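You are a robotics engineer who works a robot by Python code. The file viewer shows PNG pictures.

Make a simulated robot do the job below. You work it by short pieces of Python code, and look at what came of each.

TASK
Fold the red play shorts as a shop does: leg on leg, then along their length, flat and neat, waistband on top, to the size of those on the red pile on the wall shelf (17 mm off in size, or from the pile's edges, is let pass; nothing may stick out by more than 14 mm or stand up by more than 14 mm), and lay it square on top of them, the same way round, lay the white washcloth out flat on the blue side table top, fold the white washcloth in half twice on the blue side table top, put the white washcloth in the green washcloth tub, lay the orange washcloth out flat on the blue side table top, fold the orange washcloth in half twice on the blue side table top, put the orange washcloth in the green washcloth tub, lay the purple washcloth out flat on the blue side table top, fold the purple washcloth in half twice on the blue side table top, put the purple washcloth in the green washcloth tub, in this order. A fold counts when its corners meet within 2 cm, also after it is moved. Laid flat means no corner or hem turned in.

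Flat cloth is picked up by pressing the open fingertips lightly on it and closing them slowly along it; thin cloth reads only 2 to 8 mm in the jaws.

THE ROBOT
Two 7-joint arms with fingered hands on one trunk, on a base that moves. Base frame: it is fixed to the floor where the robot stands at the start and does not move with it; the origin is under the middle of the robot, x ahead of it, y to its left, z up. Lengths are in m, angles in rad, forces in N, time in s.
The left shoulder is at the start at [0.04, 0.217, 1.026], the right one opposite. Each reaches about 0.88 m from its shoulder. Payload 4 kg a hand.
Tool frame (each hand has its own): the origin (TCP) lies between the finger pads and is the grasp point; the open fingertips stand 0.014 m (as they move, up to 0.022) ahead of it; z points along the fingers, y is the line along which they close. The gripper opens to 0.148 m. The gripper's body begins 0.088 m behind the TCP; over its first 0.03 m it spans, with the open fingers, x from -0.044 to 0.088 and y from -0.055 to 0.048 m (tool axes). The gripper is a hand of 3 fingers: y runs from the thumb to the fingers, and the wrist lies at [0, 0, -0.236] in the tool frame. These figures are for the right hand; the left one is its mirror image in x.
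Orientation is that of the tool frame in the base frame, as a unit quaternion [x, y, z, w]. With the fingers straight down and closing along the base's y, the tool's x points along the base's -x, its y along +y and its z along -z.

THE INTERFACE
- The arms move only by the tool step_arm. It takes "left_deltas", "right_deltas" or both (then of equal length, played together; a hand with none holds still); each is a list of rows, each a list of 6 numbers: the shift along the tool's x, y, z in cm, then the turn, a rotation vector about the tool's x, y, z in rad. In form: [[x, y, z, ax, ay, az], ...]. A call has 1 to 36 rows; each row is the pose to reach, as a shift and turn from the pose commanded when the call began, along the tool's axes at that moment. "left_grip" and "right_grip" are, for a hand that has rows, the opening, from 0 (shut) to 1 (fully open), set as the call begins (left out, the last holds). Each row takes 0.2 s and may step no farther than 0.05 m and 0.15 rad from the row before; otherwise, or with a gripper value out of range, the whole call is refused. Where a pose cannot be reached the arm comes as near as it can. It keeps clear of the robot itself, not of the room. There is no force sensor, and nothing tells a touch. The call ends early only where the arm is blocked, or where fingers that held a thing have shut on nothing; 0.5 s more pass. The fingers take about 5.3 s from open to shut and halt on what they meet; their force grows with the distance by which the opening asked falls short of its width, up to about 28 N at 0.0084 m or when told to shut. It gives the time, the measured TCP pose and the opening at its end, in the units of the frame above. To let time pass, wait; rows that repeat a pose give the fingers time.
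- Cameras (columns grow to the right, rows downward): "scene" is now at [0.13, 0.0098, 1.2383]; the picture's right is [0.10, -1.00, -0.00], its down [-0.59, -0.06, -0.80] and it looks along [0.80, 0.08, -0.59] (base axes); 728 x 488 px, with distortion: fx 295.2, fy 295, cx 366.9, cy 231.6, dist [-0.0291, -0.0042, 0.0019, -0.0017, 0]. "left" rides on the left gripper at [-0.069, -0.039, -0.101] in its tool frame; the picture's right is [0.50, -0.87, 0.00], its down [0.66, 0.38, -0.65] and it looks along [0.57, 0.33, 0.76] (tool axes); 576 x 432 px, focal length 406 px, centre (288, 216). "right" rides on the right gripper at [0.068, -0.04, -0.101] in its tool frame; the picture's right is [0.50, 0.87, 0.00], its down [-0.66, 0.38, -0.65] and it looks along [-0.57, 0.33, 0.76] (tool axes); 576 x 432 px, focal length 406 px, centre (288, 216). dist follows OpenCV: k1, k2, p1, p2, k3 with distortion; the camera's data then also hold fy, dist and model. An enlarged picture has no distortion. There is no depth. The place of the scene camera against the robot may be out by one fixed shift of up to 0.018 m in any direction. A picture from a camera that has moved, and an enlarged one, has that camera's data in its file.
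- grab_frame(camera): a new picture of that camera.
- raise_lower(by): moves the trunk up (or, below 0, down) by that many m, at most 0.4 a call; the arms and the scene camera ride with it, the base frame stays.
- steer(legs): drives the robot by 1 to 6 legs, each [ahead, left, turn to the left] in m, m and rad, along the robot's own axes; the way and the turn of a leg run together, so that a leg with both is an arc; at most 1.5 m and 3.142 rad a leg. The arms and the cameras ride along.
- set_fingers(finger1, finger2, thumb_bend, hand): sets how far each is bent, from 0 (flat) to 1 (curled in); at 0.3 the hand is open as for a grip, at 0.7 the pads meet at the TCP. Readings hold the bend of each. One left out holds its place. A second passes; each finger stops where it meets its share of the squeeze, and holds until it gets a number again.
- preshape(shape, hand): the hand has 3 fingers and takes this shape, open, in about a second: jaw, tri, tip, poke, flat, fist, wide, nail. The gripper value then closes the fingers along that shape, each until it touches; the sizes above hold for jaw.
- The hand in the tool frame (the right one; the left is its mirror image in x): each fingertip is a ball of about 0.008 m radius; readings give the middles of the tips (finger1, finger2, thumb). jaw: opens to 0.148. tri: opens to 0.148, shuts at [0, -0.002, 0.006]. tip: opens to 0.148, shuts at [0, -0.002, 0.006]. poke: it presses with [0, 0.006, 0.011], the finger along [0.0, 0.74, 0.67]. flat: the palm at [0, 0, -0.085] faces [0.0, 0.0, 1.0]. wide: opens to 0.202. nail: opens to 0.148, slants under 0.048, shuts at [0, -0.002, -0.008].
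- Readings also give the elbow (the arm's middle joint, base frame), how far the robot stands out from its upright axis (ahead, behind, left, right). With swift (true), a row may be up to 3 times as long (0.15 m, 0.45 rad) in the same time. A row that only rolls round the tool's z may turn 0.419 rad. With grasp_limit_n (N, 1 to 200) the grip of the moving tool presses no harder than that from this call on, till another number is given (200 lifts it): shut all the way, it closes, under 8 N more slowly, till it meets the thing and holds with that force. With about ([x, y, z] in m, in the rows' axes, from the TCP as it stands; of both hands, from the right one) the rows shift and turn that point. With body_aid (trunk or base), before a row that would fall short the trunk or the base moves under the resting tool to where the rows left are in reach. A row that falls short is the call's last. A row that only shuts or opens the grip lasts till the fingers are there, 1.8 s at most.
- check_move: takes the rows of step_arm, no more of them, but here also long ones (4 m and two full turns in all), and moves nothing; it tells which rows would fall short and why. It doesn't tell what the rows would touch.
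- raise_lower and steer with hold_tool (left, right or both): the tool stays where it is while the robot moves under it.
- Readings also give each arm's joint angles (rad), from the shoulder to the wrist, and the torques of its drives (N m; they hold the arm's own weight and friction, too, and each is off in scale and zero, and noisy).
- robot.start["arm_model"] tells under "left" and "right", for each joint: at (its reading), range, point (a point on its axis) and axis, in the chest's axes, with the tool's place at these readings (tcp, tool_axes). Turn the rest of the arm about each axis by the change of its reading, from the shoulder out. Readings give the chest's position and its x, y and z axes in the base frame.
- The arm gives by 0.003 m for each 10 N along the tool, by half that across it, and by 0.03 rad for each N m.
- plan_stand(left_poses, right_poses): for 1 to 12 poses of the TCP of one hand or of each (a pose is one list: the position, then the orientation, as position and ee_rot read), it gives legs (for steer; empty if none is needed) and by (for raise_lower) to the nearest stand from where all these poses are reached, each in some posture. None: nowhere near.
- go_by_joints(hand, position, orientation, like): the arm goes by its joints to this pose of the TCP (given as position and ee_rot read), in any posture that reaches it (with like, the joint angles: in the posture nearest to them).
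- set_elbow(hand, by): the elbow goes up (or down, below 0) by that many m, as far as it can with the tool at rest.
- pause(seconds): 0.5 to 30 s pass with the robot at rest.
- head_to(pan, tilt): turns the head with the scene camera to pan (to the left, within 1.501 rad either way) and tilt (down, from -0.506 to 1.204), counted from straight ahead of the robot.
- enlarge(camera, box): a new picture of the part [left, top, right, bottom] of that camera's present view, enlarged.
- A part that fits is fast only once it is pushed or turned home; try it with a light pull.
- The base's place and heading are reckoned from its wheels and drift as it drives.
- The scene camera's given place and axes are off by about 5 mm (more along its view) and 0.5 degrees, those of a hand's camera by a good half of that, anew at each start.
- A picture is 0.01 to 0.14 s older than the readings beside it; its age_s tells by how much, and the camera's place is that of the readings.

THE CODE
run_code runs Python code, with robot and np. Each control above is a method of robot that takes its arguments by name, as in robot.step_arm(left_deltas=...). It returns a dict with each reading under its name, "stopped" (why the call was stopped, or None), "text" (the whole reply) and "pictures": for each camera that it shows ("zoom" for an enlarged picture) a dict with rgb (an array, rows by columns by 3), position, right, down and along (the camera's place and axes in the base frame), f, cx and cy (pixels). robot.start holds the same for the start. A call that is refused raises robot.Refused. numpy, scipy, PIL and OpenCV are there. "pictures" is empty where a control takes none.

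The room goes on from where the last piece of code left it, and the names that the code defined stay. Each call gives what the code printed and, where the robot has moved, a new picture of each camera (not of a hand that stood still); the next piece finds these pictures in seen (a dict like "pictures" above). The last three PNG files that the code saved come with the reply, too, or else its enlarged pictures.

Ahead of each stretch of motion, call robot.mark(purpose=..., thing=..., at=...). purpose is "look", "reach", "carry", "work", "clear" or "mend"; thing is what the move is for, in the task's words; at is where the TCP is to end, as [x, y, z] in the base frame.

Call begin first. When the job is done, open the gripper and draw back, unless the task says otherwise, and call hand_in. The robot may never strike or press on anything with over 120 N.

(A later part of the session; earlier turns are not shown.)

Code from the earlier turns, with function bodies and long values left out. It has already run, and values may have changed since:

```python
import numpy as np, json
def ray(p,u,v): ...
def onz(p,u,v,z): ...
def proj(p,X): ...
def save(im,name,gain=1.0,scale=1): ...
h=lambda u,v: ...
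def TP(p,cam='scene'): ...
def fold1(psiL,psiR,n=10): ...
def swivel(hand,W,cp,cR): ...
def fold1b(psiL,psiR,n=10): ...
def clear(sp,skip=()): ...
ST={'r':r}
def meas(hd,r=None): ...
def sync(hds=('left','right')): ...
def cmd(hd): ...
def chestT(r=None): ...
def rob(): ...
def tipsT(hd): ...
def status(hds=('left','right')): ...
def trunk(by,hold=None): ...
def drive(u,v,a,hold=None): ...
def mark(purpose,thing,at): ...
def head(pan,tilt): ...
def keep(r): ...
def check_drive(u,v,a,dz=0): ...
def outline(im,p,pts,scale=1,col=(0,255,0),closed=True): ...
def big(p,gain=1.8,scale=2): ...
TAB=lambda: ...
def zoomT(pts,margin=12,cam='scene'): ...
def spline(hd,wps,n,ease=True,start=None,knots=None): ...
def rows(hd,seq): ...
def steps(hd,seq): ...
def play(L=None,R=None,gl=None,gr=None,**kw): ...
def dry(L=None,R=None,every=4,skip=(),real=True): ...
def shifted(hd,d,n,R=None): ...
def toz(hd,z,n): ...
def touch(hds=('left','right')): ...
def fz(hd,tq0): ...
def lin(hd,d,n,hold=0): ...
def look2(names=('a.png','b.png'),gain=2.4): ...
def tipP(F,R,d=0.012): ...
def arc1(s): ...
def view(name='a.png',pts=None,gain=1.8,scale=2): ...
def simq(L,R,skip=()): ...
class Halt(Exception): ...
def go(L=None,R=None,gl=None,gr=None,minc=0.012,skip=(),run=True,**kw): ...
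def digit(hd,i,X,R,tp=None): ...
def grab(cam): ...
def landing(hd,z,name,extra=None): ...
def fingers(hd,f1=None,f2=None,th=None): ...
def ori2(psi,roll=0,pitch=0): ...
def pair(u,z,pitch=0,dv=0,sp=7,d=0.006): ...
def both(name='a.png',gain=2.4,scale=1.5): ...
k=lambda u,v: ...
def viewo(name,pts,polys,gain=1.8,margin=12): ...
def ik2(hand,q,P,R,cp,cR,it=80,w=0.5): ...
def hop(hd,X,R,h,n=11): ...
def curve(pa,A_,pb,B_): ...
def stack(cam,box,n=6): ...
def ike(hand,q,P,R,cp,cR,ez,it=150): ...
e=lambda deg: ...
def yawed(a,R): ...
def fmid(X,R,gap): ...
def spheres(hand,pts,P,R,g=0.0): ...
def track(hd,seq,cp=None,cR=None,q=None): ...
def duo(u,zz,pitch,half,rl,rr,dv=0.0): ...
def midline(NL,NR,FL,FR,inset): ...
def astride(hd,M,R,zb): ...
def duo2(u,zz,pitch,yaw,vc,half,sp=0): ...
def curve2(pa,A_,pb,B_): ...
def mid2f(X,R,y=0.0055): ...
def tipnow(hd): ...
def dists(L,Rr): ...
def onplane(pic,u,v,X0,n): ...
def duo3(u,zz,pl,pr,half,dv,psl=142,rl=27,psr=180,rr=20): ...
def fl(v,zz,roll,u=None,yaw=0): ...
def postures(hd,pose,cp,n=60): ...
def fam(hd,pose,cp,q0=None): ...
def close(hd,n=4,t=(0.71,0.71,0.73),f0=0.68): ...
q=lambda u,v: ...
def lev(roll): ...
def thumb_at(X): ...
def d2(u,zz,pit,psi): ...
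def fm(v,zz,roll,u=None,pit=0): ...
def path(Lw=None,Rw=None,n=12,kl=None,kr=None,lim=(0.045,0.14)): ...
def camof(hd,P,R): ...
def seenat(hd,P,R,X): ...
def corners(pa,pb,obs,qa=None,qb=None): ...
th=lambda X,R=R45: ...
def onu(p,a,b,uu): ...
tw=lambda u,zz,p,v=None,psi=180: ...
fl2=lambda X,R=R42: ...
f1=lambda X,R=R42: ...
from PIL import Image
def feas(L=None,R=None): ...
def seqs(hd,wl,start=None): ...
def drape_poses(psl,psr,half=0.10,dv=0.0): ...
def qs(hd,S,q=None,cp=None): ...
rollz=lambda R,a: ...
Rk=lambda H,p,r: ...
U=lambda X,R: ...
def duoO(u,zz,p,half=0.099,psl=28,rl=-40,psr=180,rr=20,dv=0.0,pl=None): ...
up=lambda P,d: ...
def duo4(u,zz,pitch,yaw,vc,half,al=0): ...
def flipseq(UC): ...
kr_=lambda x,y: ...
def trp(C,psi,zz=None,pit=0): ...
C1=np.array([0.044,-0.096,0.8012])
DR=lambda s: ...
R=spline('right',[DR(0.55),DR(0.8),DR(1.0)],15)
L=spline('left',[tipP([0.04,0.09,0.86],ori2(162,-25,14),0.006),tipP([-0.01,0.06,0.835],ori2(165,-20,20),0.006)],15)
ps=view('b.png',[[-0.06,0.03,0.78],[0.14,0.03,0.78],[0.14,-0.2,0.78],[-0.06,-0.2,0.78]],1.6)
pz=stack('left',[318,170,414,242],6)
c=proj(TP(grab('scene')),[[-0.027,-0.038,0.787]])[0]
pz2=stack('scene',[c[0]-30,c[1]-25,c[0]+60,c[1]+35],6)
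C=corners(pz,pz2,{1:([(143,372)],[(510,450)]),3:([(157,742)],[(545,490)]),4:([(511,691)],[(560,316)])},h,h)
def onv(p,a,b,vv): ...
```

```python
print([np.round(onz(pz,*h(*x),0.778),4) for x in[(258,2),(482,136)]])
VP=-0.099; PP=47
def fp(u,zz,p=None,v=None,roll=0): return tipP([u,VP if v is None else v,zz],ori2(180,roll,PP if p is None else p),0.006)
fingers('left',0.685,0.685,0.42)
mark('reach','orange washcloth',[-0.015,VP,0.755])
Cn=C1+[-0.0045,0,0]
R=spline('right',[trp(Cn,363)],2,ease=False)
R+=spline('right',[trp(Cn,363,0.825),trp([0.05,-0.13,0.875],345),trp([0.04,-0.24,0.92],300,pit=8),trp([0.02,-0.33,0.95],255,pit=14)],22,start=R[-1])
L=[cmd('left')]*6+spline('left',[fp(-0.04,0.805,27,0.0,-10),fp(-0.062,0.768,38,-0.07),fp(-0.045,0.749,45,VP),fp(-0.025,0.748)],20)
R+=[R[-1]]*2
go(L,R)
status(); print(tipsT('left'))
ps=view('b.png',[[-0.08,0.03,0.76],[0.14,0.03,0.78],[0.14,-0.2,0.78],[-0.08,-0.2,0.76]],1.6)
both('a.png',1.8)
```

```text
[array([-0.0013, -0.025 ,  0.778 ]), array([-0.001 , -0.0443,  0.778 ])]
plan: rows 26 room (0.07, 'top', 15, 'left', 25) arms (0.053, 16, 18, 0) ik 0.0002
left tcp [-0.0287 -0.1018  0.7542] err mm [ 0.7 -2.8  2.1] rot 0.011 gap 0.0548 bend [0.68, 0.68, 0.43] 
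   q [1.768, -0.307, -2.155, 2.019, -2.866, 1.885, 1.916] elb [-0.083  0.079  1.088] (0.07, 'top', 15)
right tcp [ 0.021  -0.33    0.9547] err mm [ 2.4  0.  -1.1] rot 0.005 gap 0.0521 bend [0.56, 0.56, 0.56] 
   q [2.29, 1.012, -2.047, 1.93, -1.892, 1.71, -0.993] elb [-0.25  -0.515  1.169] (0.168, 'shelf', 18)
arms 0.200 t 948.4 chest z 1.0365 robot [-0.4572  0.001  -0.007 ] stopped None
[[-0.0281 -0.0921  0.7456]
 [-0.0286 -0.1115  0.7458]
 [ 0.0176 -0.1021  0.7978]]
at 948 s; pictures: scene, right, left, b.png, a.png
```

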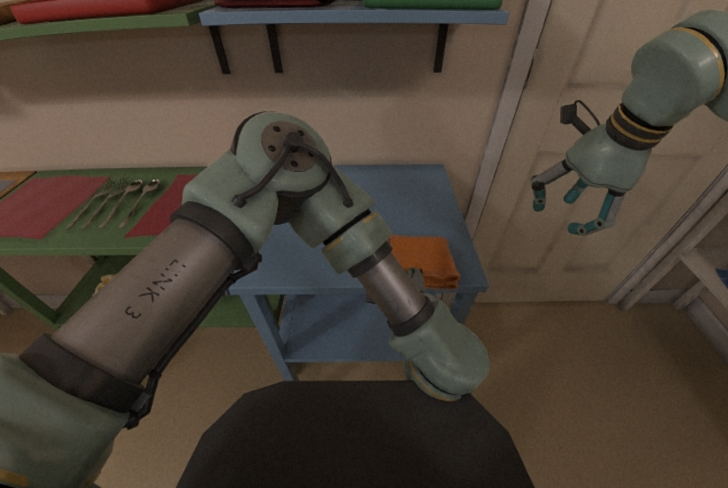

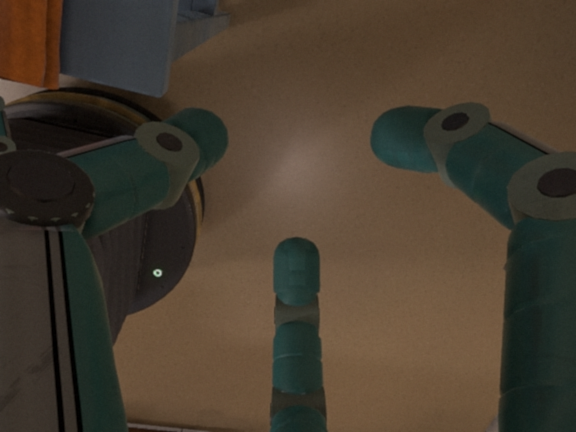

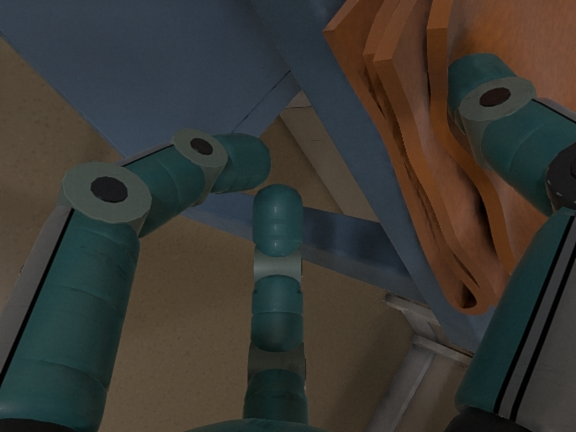

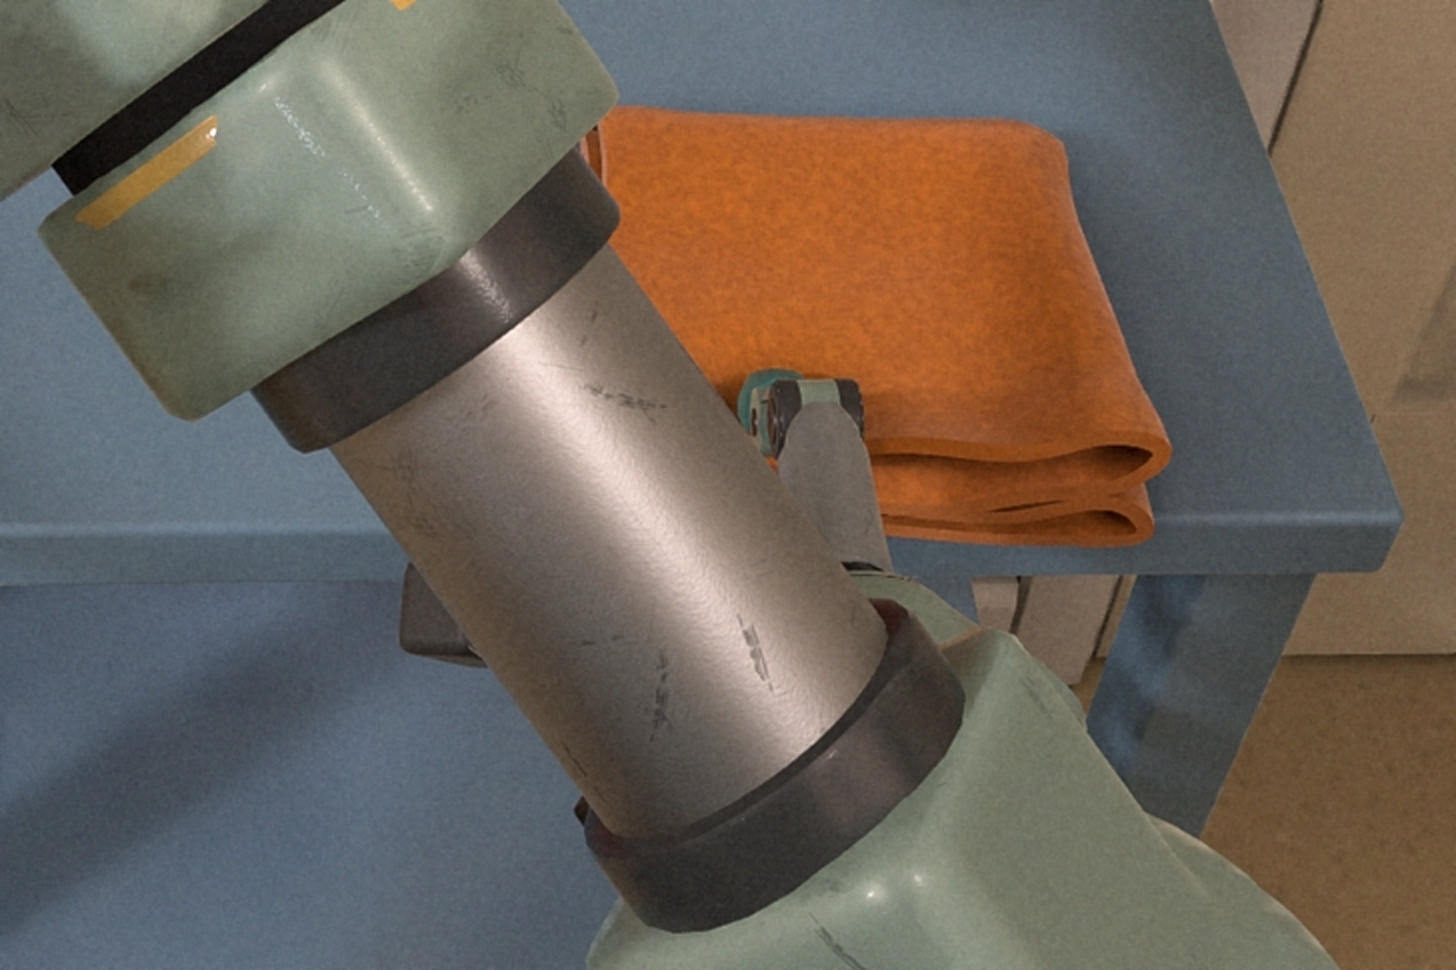

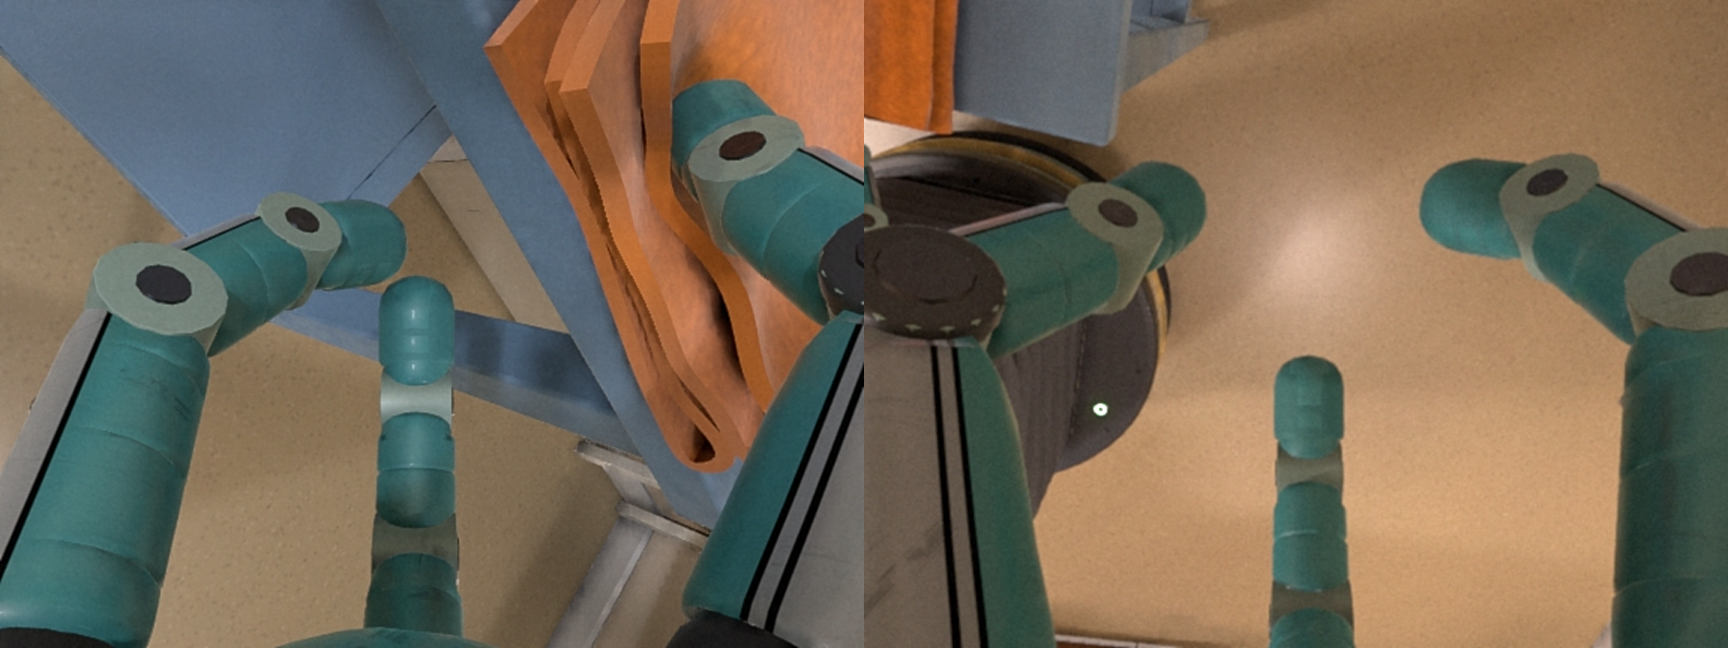

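```python
pl=TP(grab('left'),'left')
pz=stack('left',[310,0,470,120],6); Image.fromarray(big(pz,3.0,2)).save('a.png')
print('right end',onz(ps,*h(1168,455),0.80),onz(ps,*h(1152,525),0.785),'nose',onz(ps,*h(620,107),0.80),onz(ps,*h(1000,121),0.80))
for nm,x,vv in [(1,(492,48),-0.041),(2,(555,82),-0.044),(3,(573,92),-0.044),(4,(656,42),-0.046)]:
    print(nm,np.round(onv(pl,*k(*x),vv),4))
```

```text
right end [ 0.001  -0.1919  0.8   ] [-0.0079 -0.1892  0.785 ] nose [ 0.1188 -0.0721  0.8   ] [ 0.1125 -0.1734  0.8   ]
1 [-0.0622 -0.041   0.8418]
2 [-0.0594 -0.044   0.841 ]
3 [-0.0603 -0.044   0.8423]
4 [-0.0539 -0.046   0.8416]
at 948 s; pictures: a.png
```

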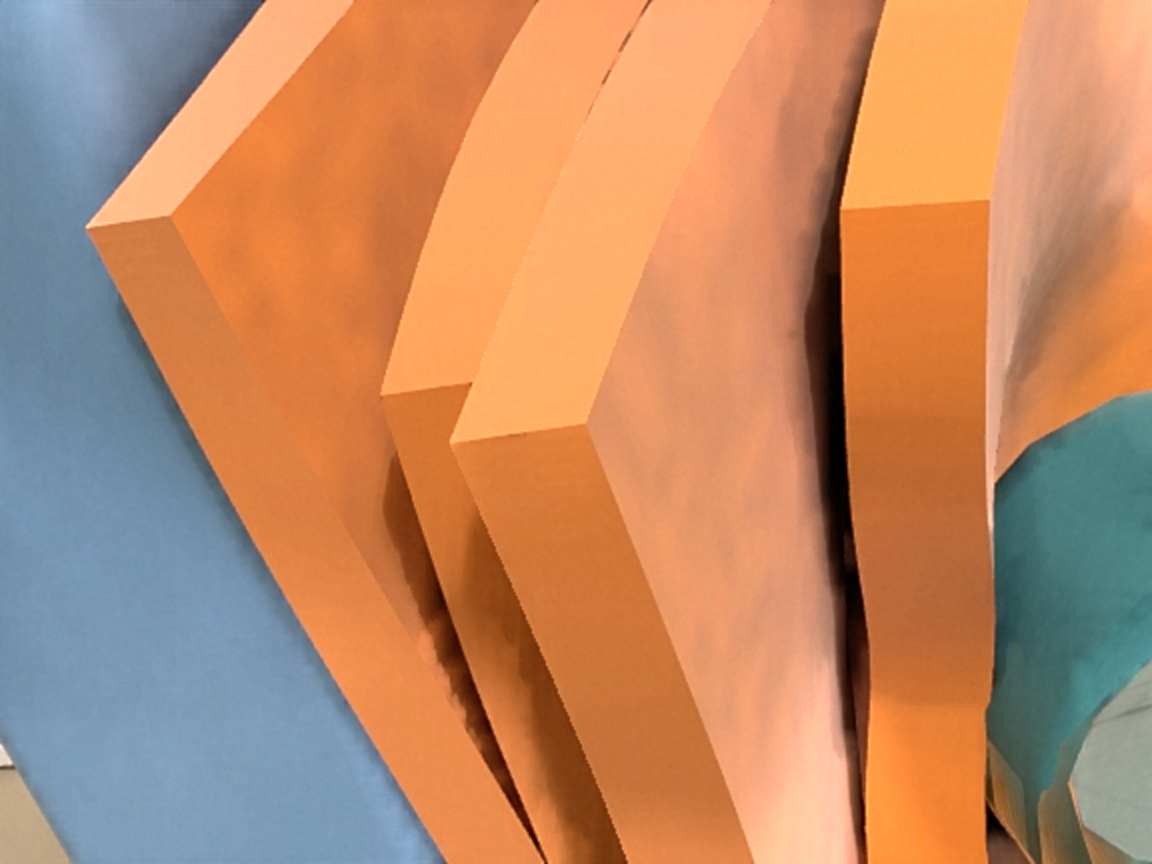

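```python
print(pz['position'])
for nm,x,zs in [(1,(130,222),(0.779,0.782)),(2,(432,388),(0.785,0.788)),(3,(520,433),(0.789,0.792)),(4,(916,204),(0.797,0.802))]:
    print(nm,[np.round(onz(pz,*h(*x),z),4).tolist() for z in zs])
pr=TP(grab('right'),'right')
pzr=stack('right',[0,0,120,100],5); Image.fromarray(big(pzr,2.4,1.5)).save('a.png')
```

```text
[-0.0761 -0.035   0.8562]
1 [[-0.0016, -0.0669, 0.779], [-0.0045, -0.0657, 0.782]]
2 [[0.0021, -0.0769, 0.785], [-0.0012, -0.0751, 0.788]]
3 [[0.0007, -0.0784, 0.789], [-0.0027, -0.0764, 0.792]]
4 [[0.0138, -0.0796, 0.797], [0.0062, -0.0759, 0.802]]
at 948 s; pictures: a.png
```

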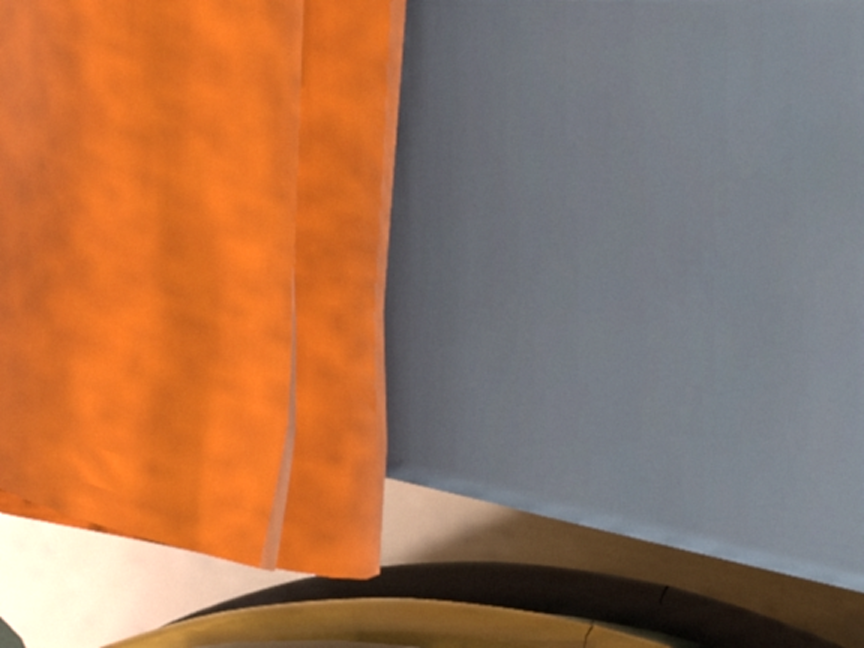

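```python
mark('mend','orange washcloth',[-0.04,-0.09,0.757])
T0=tipsT('left')[2].copy(); tp=np.array(ST['r']['left_fingertips'][2]); print(tp)
def thb(X,p,tp_=None): return digit('left',2,X,ori2(180,0,p),tp if tp_ is None else tp_)
P0,R0=cmd('left'); Tc=P0+R0@tp; print(Tc,T0)
L=spline('left',[thb([Tc[0]-0.011,Tc[1]+0.009,0.797],44)],5)
go(L,None); touch(('left',)); print(tipsT('left'),ST['r']['left_joint angles'])
pzo=pz
pz=stack('left',[310,0,470,120],6); save(np.concatenate([big(pzo,3.0,1.5),big(pz,3.0,1.5)],1),'a.png')
ps=view('b.png',[[-0.08,0.03,0.76],[0.14,0.03,0.78],[0.14,-0.2,0.78],[-0.08,-0.2,0.76]],1.6)
```

```text
[ 0.0002 -0.0634  0.0048]
[ 0.0174 -0.0992  0.7952] [ 0.0176 -0.1021  0.7978]
plan: rows 5 room (0.071, 'top', 15, 'left', 0) arms (0.201, 12, 0, 4) ik 0.0002
  left zc 0.7564 err [ 1.9 -3.3  1. ] rot [ 0.003 -0.009 -0.006] tips z [0.7488 0.749  0.7984] gap 0.0552 tq [13.26, 1.76, 4.92, 0.16, 0.31]
[[-0.0404 -0.0836  0.7488]
 [-0.041  -0.1029  0.749 ]
 [ 0.0079 -0.0939  0.7984]] [1.775, -0.271, -2.119, 2.07, -2.829, 1.878, 1.904]
at 950 s; pictures: scene, left, a.png, b.png
```

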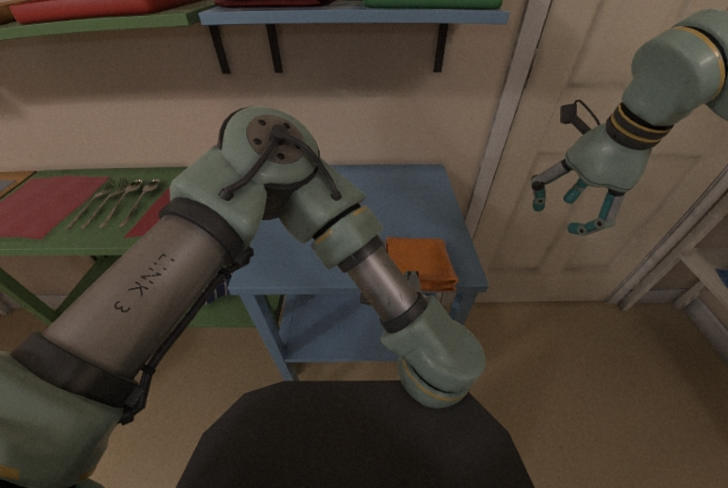

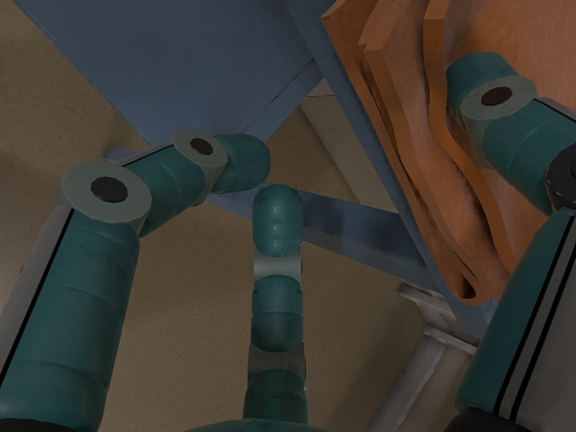

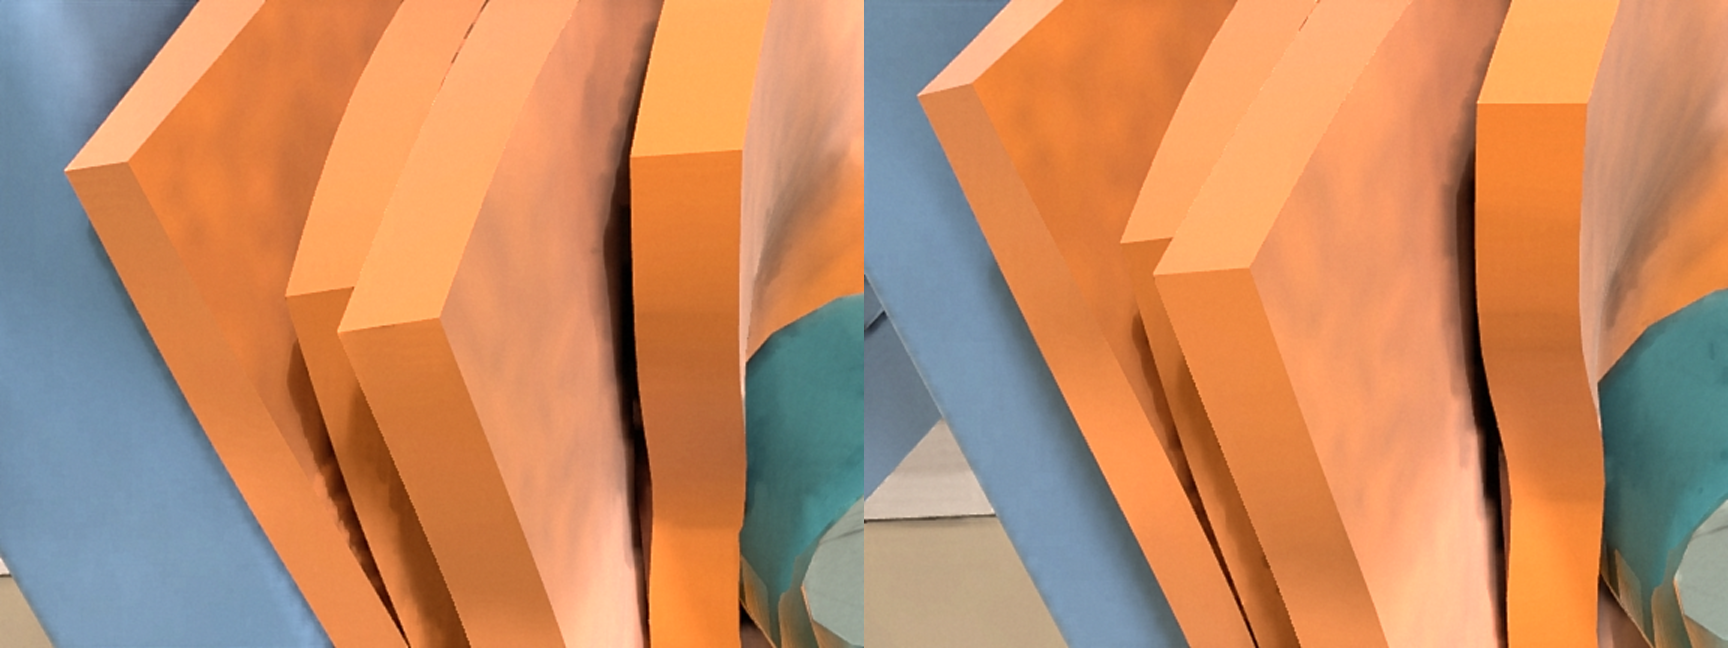

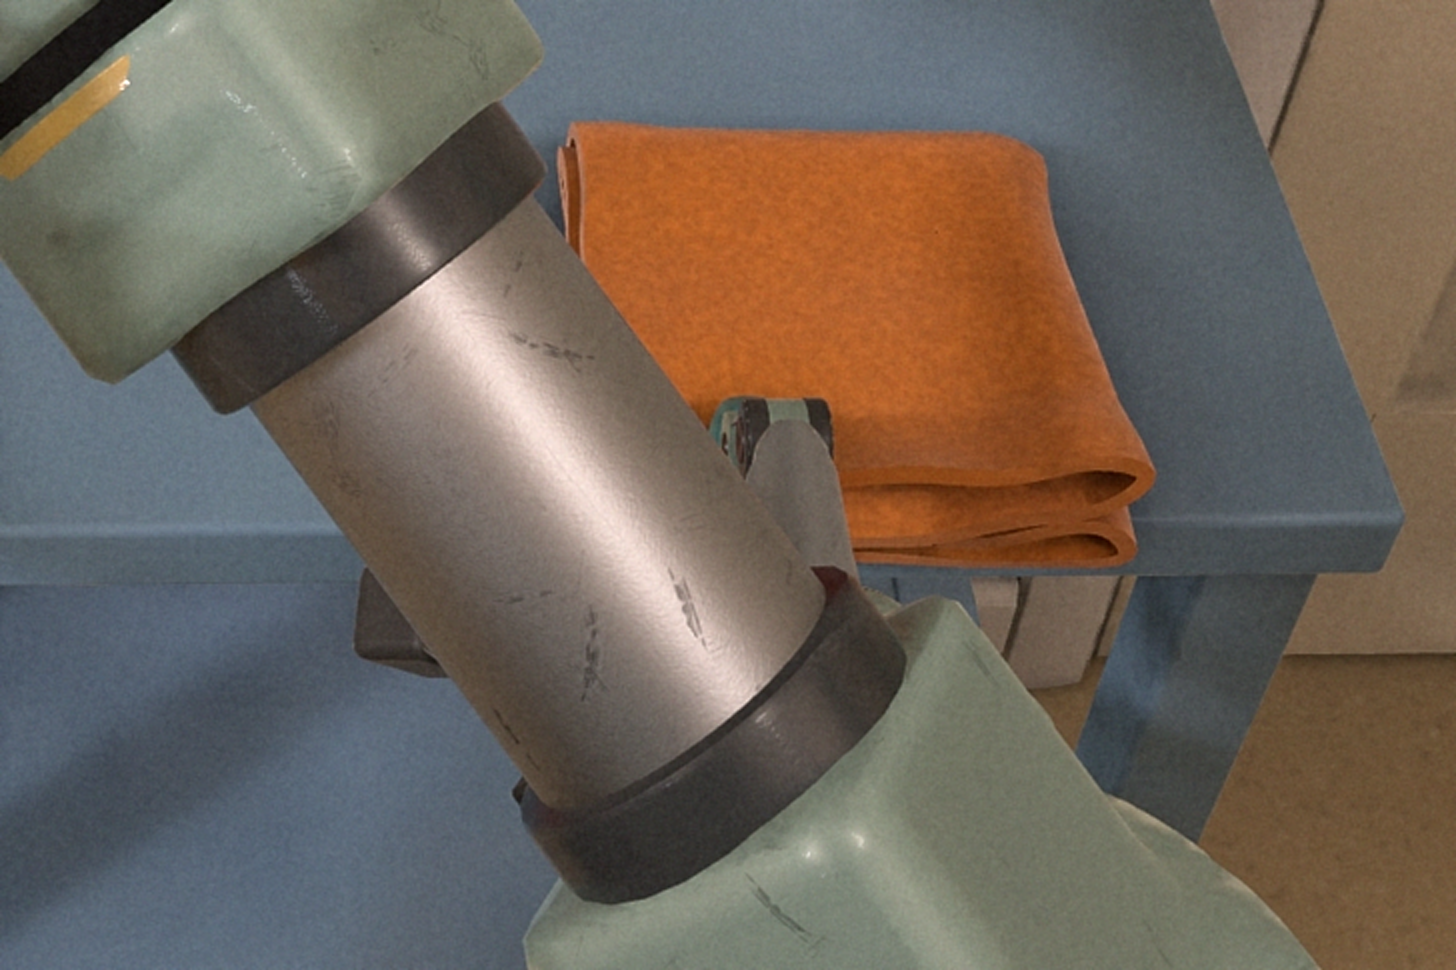

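```python
Tc=cmd('left')[0]+cmd('left')[1]@tp
L=spline('left',[thb([Tc[0],Tc[1]-0.002,0.812],43)],3); go(L,None)
fingers('left',0.685,0.685,0.30); tp=np.array(ST['r']['left_fingertips'][2]); print(tp,tipsT('left'))
VP=-0.108
L=spline('left',[thb([0.033,VP,0.815],42),thb([0.034,VP,0.7975],42)],6)
L+=spline('left',[thb([0.018,VP,0.7975],42)],5,start=L[-1])
go(L,None); touch(('left',)); print(tipsT('left'),ST['r']['left_joint angles'])
both('a.png',1.8)
ps=view('b.png',[[-0.08,0.03,0.76],[0.14,0.03,0.78],[0.14,-0.2,0.78],[-0.08,-0.2,0.76]],1.6)
```

```text
plan: rows 3 room (0.083, 'top', 15, 'left', 0) arms (0.193, 12, 0, 2) ik 0.0001
[ 0.0003 -0.0809  0.0068] [[-0.0424 -0.0831  0.7632]
 [-0.0429 -0.1025  0.7634]
 [ 0.0214 -0.0935  0.822 ]]
plan: rows 11 room (0.066, 'top', 15, 'left', 5) arms (0.191, 12, 0, 1) ik 0.0001
  left zc 0.7484 err [ 1.1 -1.4  0.1] rot [-0.001 -0.003 -0.004] tips z [0.7399 0.7401 0.8031] gap 0.0779 tq [13.63, 0.6, 5.39, -0.36, -0.31]
[[-0.0457 -0.0994  0.7399]
 [-0.0462 -0.1188  0.7401]
 [ 0.0214 -0.1088  0.8031]] [1.74, -0.288, -2.091, 2.014, -2.794, 1.857, 1.871]
at 955 s; pictures: scene, left, a.png, b.png
```

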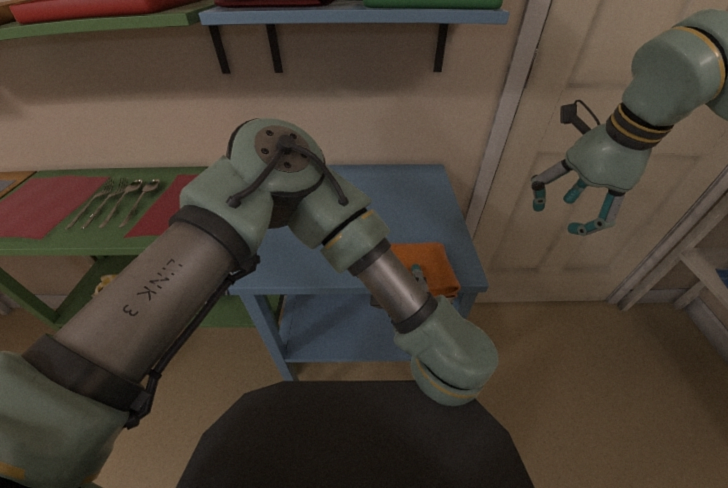

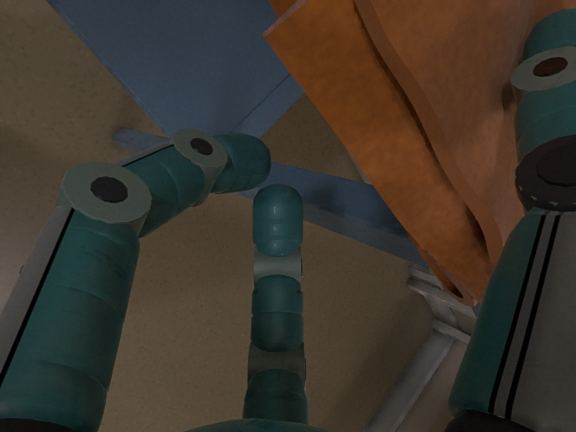

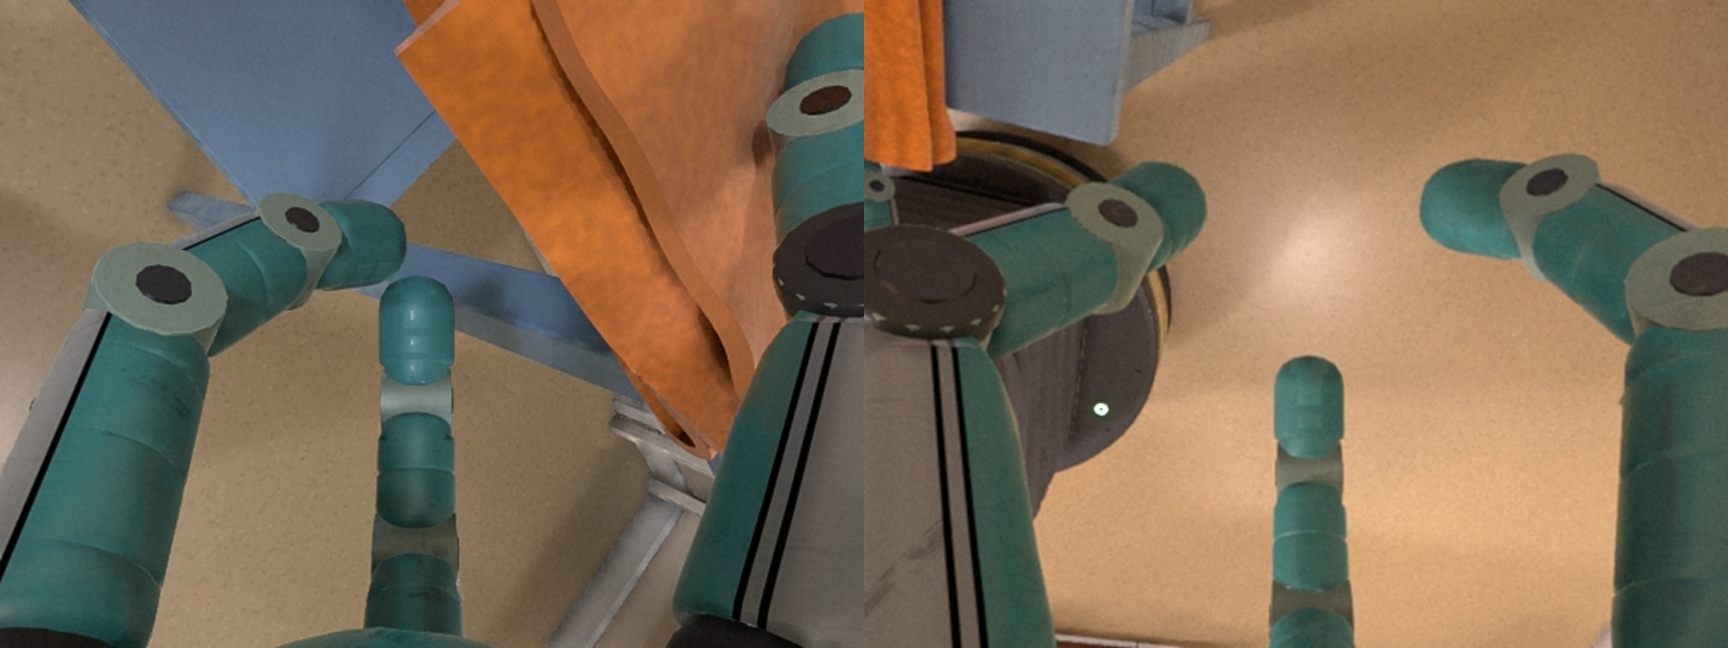

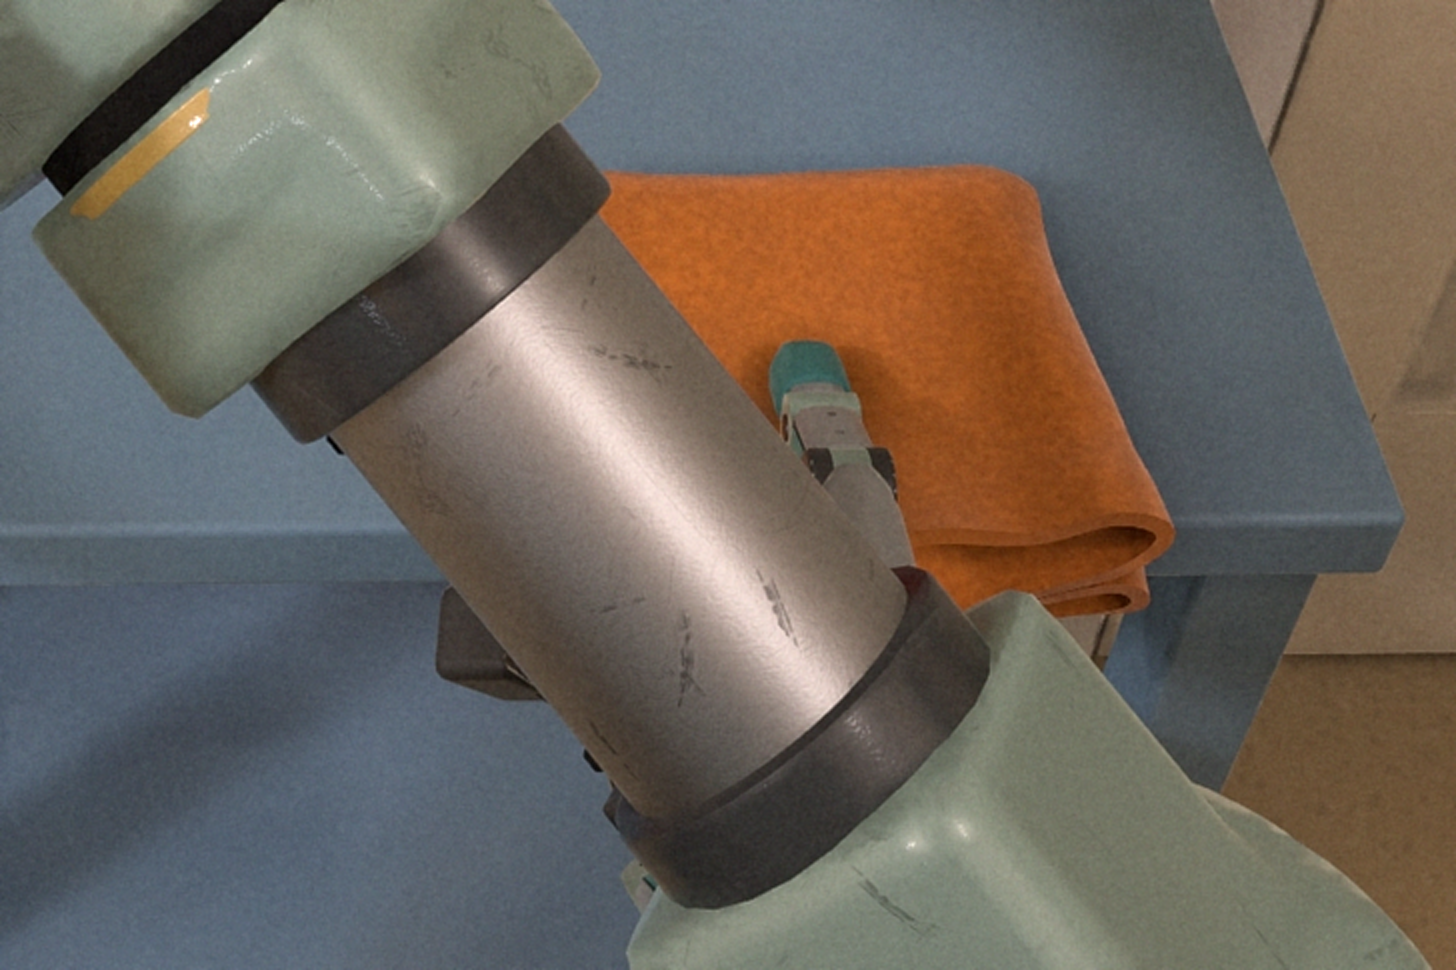

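```python
pl=TP(grab('left'),'left'); pr=TP(grab('right'),'right')
print('right end',onz(ps,*h(1172,530),0.80),onz(ps,*h(1147,600),0.785),'nose',onz(ps,*h(620,173),0.80),onz(ps,*h(980,166),0.80))
for x in[(400,53),(500,180),(600,322)]: print([np.round(onz(pl,*k(*x),z),4).tolist() for z in(0.776,0.783)])
for x in[(535,10),(620,140),(700,280)]: print('top',[np.round(onz(pl,*k(*x),z),4).tolist() for z in(0.796,0.80)])
print(ST['r']['left_bend'],ST['r']['left_fingertips'])
print('edge',onz(pr,*kr_(1030,122),0.778))
```

```text
right end [-0.0199 -0.1876  0.8   ] [-0.0284 -0.1831  0.785 ] nose [ 0.0943 -0.0703  0.8   ] [ 0.0959 -0.1648  0.8   ]
[[-0.0353, -0.0635, 0.776], [-0.0396, -0.0616, 0.783]]
[[-0.031, -0.0899, 0.776], [-0.0357, -0.0856, 0.783]]
[[-0.0265, -0.1312, 0.776], [-0.0315, -0.1232, 0.783]]
top [[-0.0283, -0.065, 0.796], [-0.032, -0.0635, 0.8]]
top [[-0.0233, -0.0878, 0.796], [-0.0274, -0.0847, 0.8]]
top [[-0.0178, -0.1223, 0.796], [-0.0222, -0.1168, 0.8]]
[0.68, 0.68, 0.3] [[-0.0097, 0.0059, 0.0063], [0.0097, 0.0061, 0.0058], [-0.0005, -0.0863, 0.0045]]
edge [-0.0005 -0.2186  0.778 ]
at 955 s; pictures: none, as the robot has not moved
```

```python
mark('reach','orange washcloth',[-0.012,-0.113,0.797])
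def fb(u,zz,p=44,v=None): return mid2f([u,VP if v is None else v,zz],ori2(180,0,p),0.006)
L=spline('left',[fb(-0.046,0.7475,43)],2); go(L,None)
fingers('left',None,None,0.2); print(tipsT('left'))
VP=-0.112
L=spline('left',[fb(-0.0135,0.7465,44)],5)
L+=spline('left',[fb(-0.0135,0.787,45)],8,start=L[-1])
go(L,None); touch(('left',)); print(tipsT('left'),ST['r']['left_joint angles'])
both('a.png',1.8)
ps=view('b.png',[[-0.08,0.03,0.76],[0.14,0.03,0.78],[0.14,-0.2,0.78],[-0.08,-0.2,0.76]],1.6)
```

```text
plan: rows 2 room (0.082, 'top', 15, 'left', 0) arms (0.188, 12, 0, 1) ik 0.0
[[-0.0449 -0.0989  0.7472]
 [-0.0455 -0.1183  0.7474]
 [ 0.0249 -0.1086  0.8241]]
plan: rows 13 room (0.055, 'top', 15, 'left', 4) arms (0.186, 12, 0, 12) ik 0.0002
  left zc 0.7955 err [ 0.8 -0.7 -0.5] rot [-0.002 -0.    -0.002] tips z [0.7864 0.7866 0.8659] gap 0.0898 tq [15.32, 2.28, 5.94, -0.95, -0.31]
[[-0.0123 -0.103   0.7864]
 [-0.0129 -0.1224  0.7866]
 [ 0.0547 -0.1122  0.8659]] [1.829, -0.241, -2.03, 1.984, -2.749, 1.834, 1.787]
at 960 s; pictures: scene, left, a.png, b.png
```

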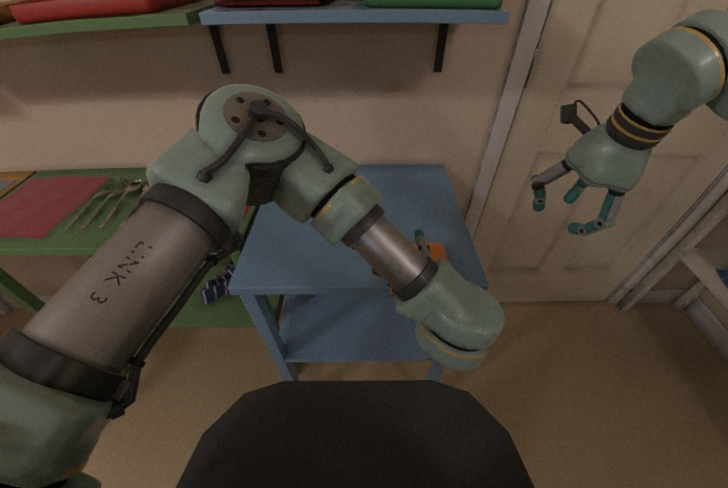

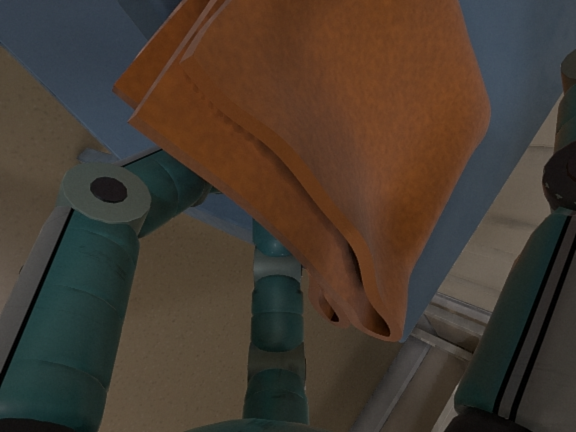

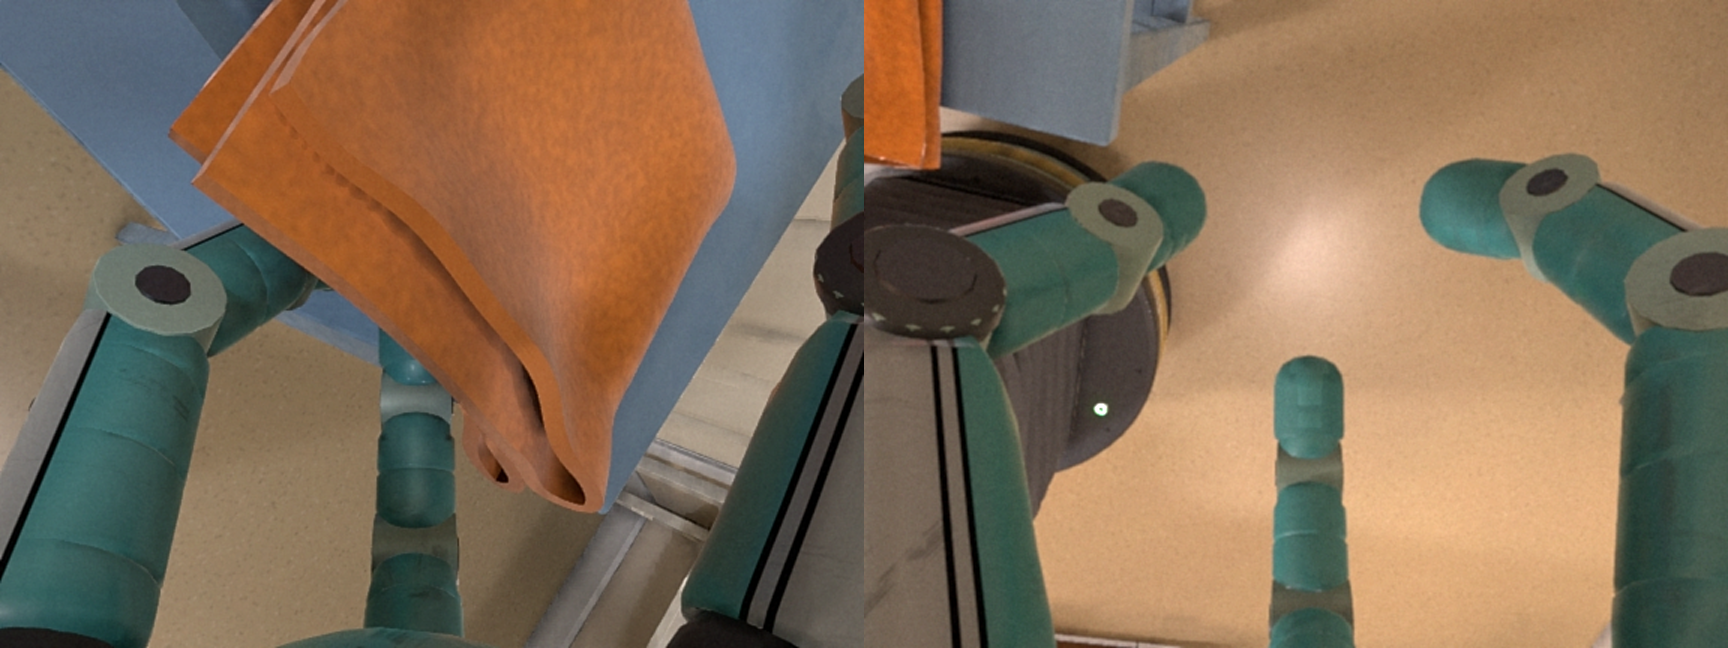

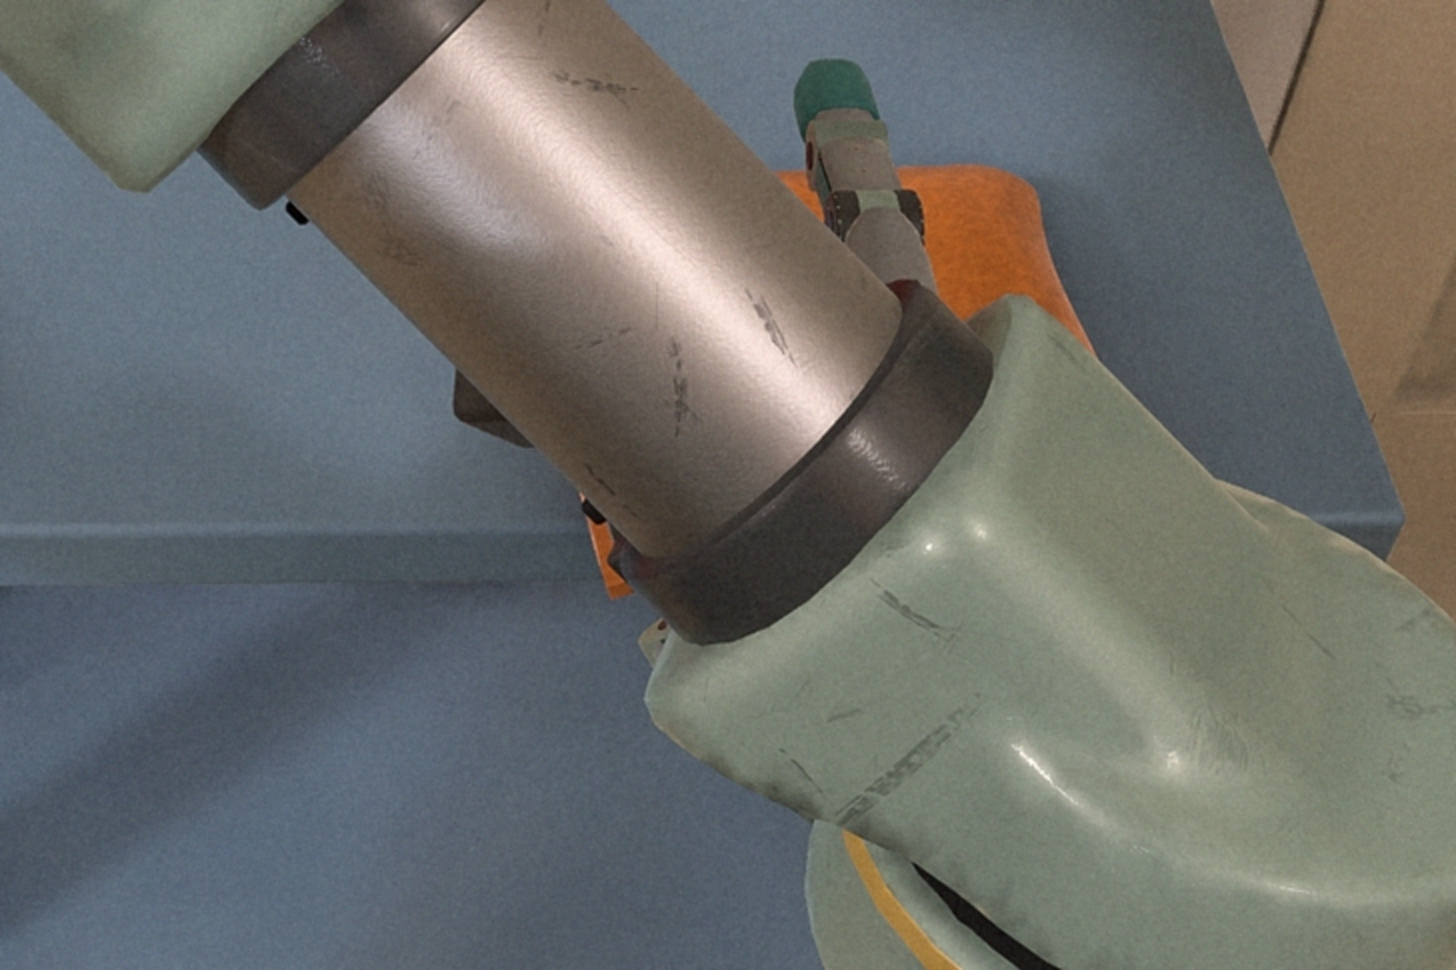

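```python
fingers('left',None,None,0.5)
fingers('left',0.70,0.70,0.73)
print(ST['r']['left_finger_gap'],ST['r']['left_bend'],ST['r']['left_fingertips']); print(tipsT('left'))
pz=stack('left',[70,0,330,195],4)
save(np.concatenate([big(grab('left'),2.0,1.5),big(pz,2.4,1.5)],1),'a.png')
```

```text
0.0101 [0.69, 0.68, 0.68] [[-0.0066, 0.008, 0.0059], [0.0078, 0.0082, 0.007], [0.0005, -0.016, 0.0095]]
[[-0.014  -0.1063  0.7856]
 [-0.0134 -0.1207  0.7848]
 [ 0.0055 -0.1134  0.8001]]
at 962 s; pictures: scene, left, a.png
```

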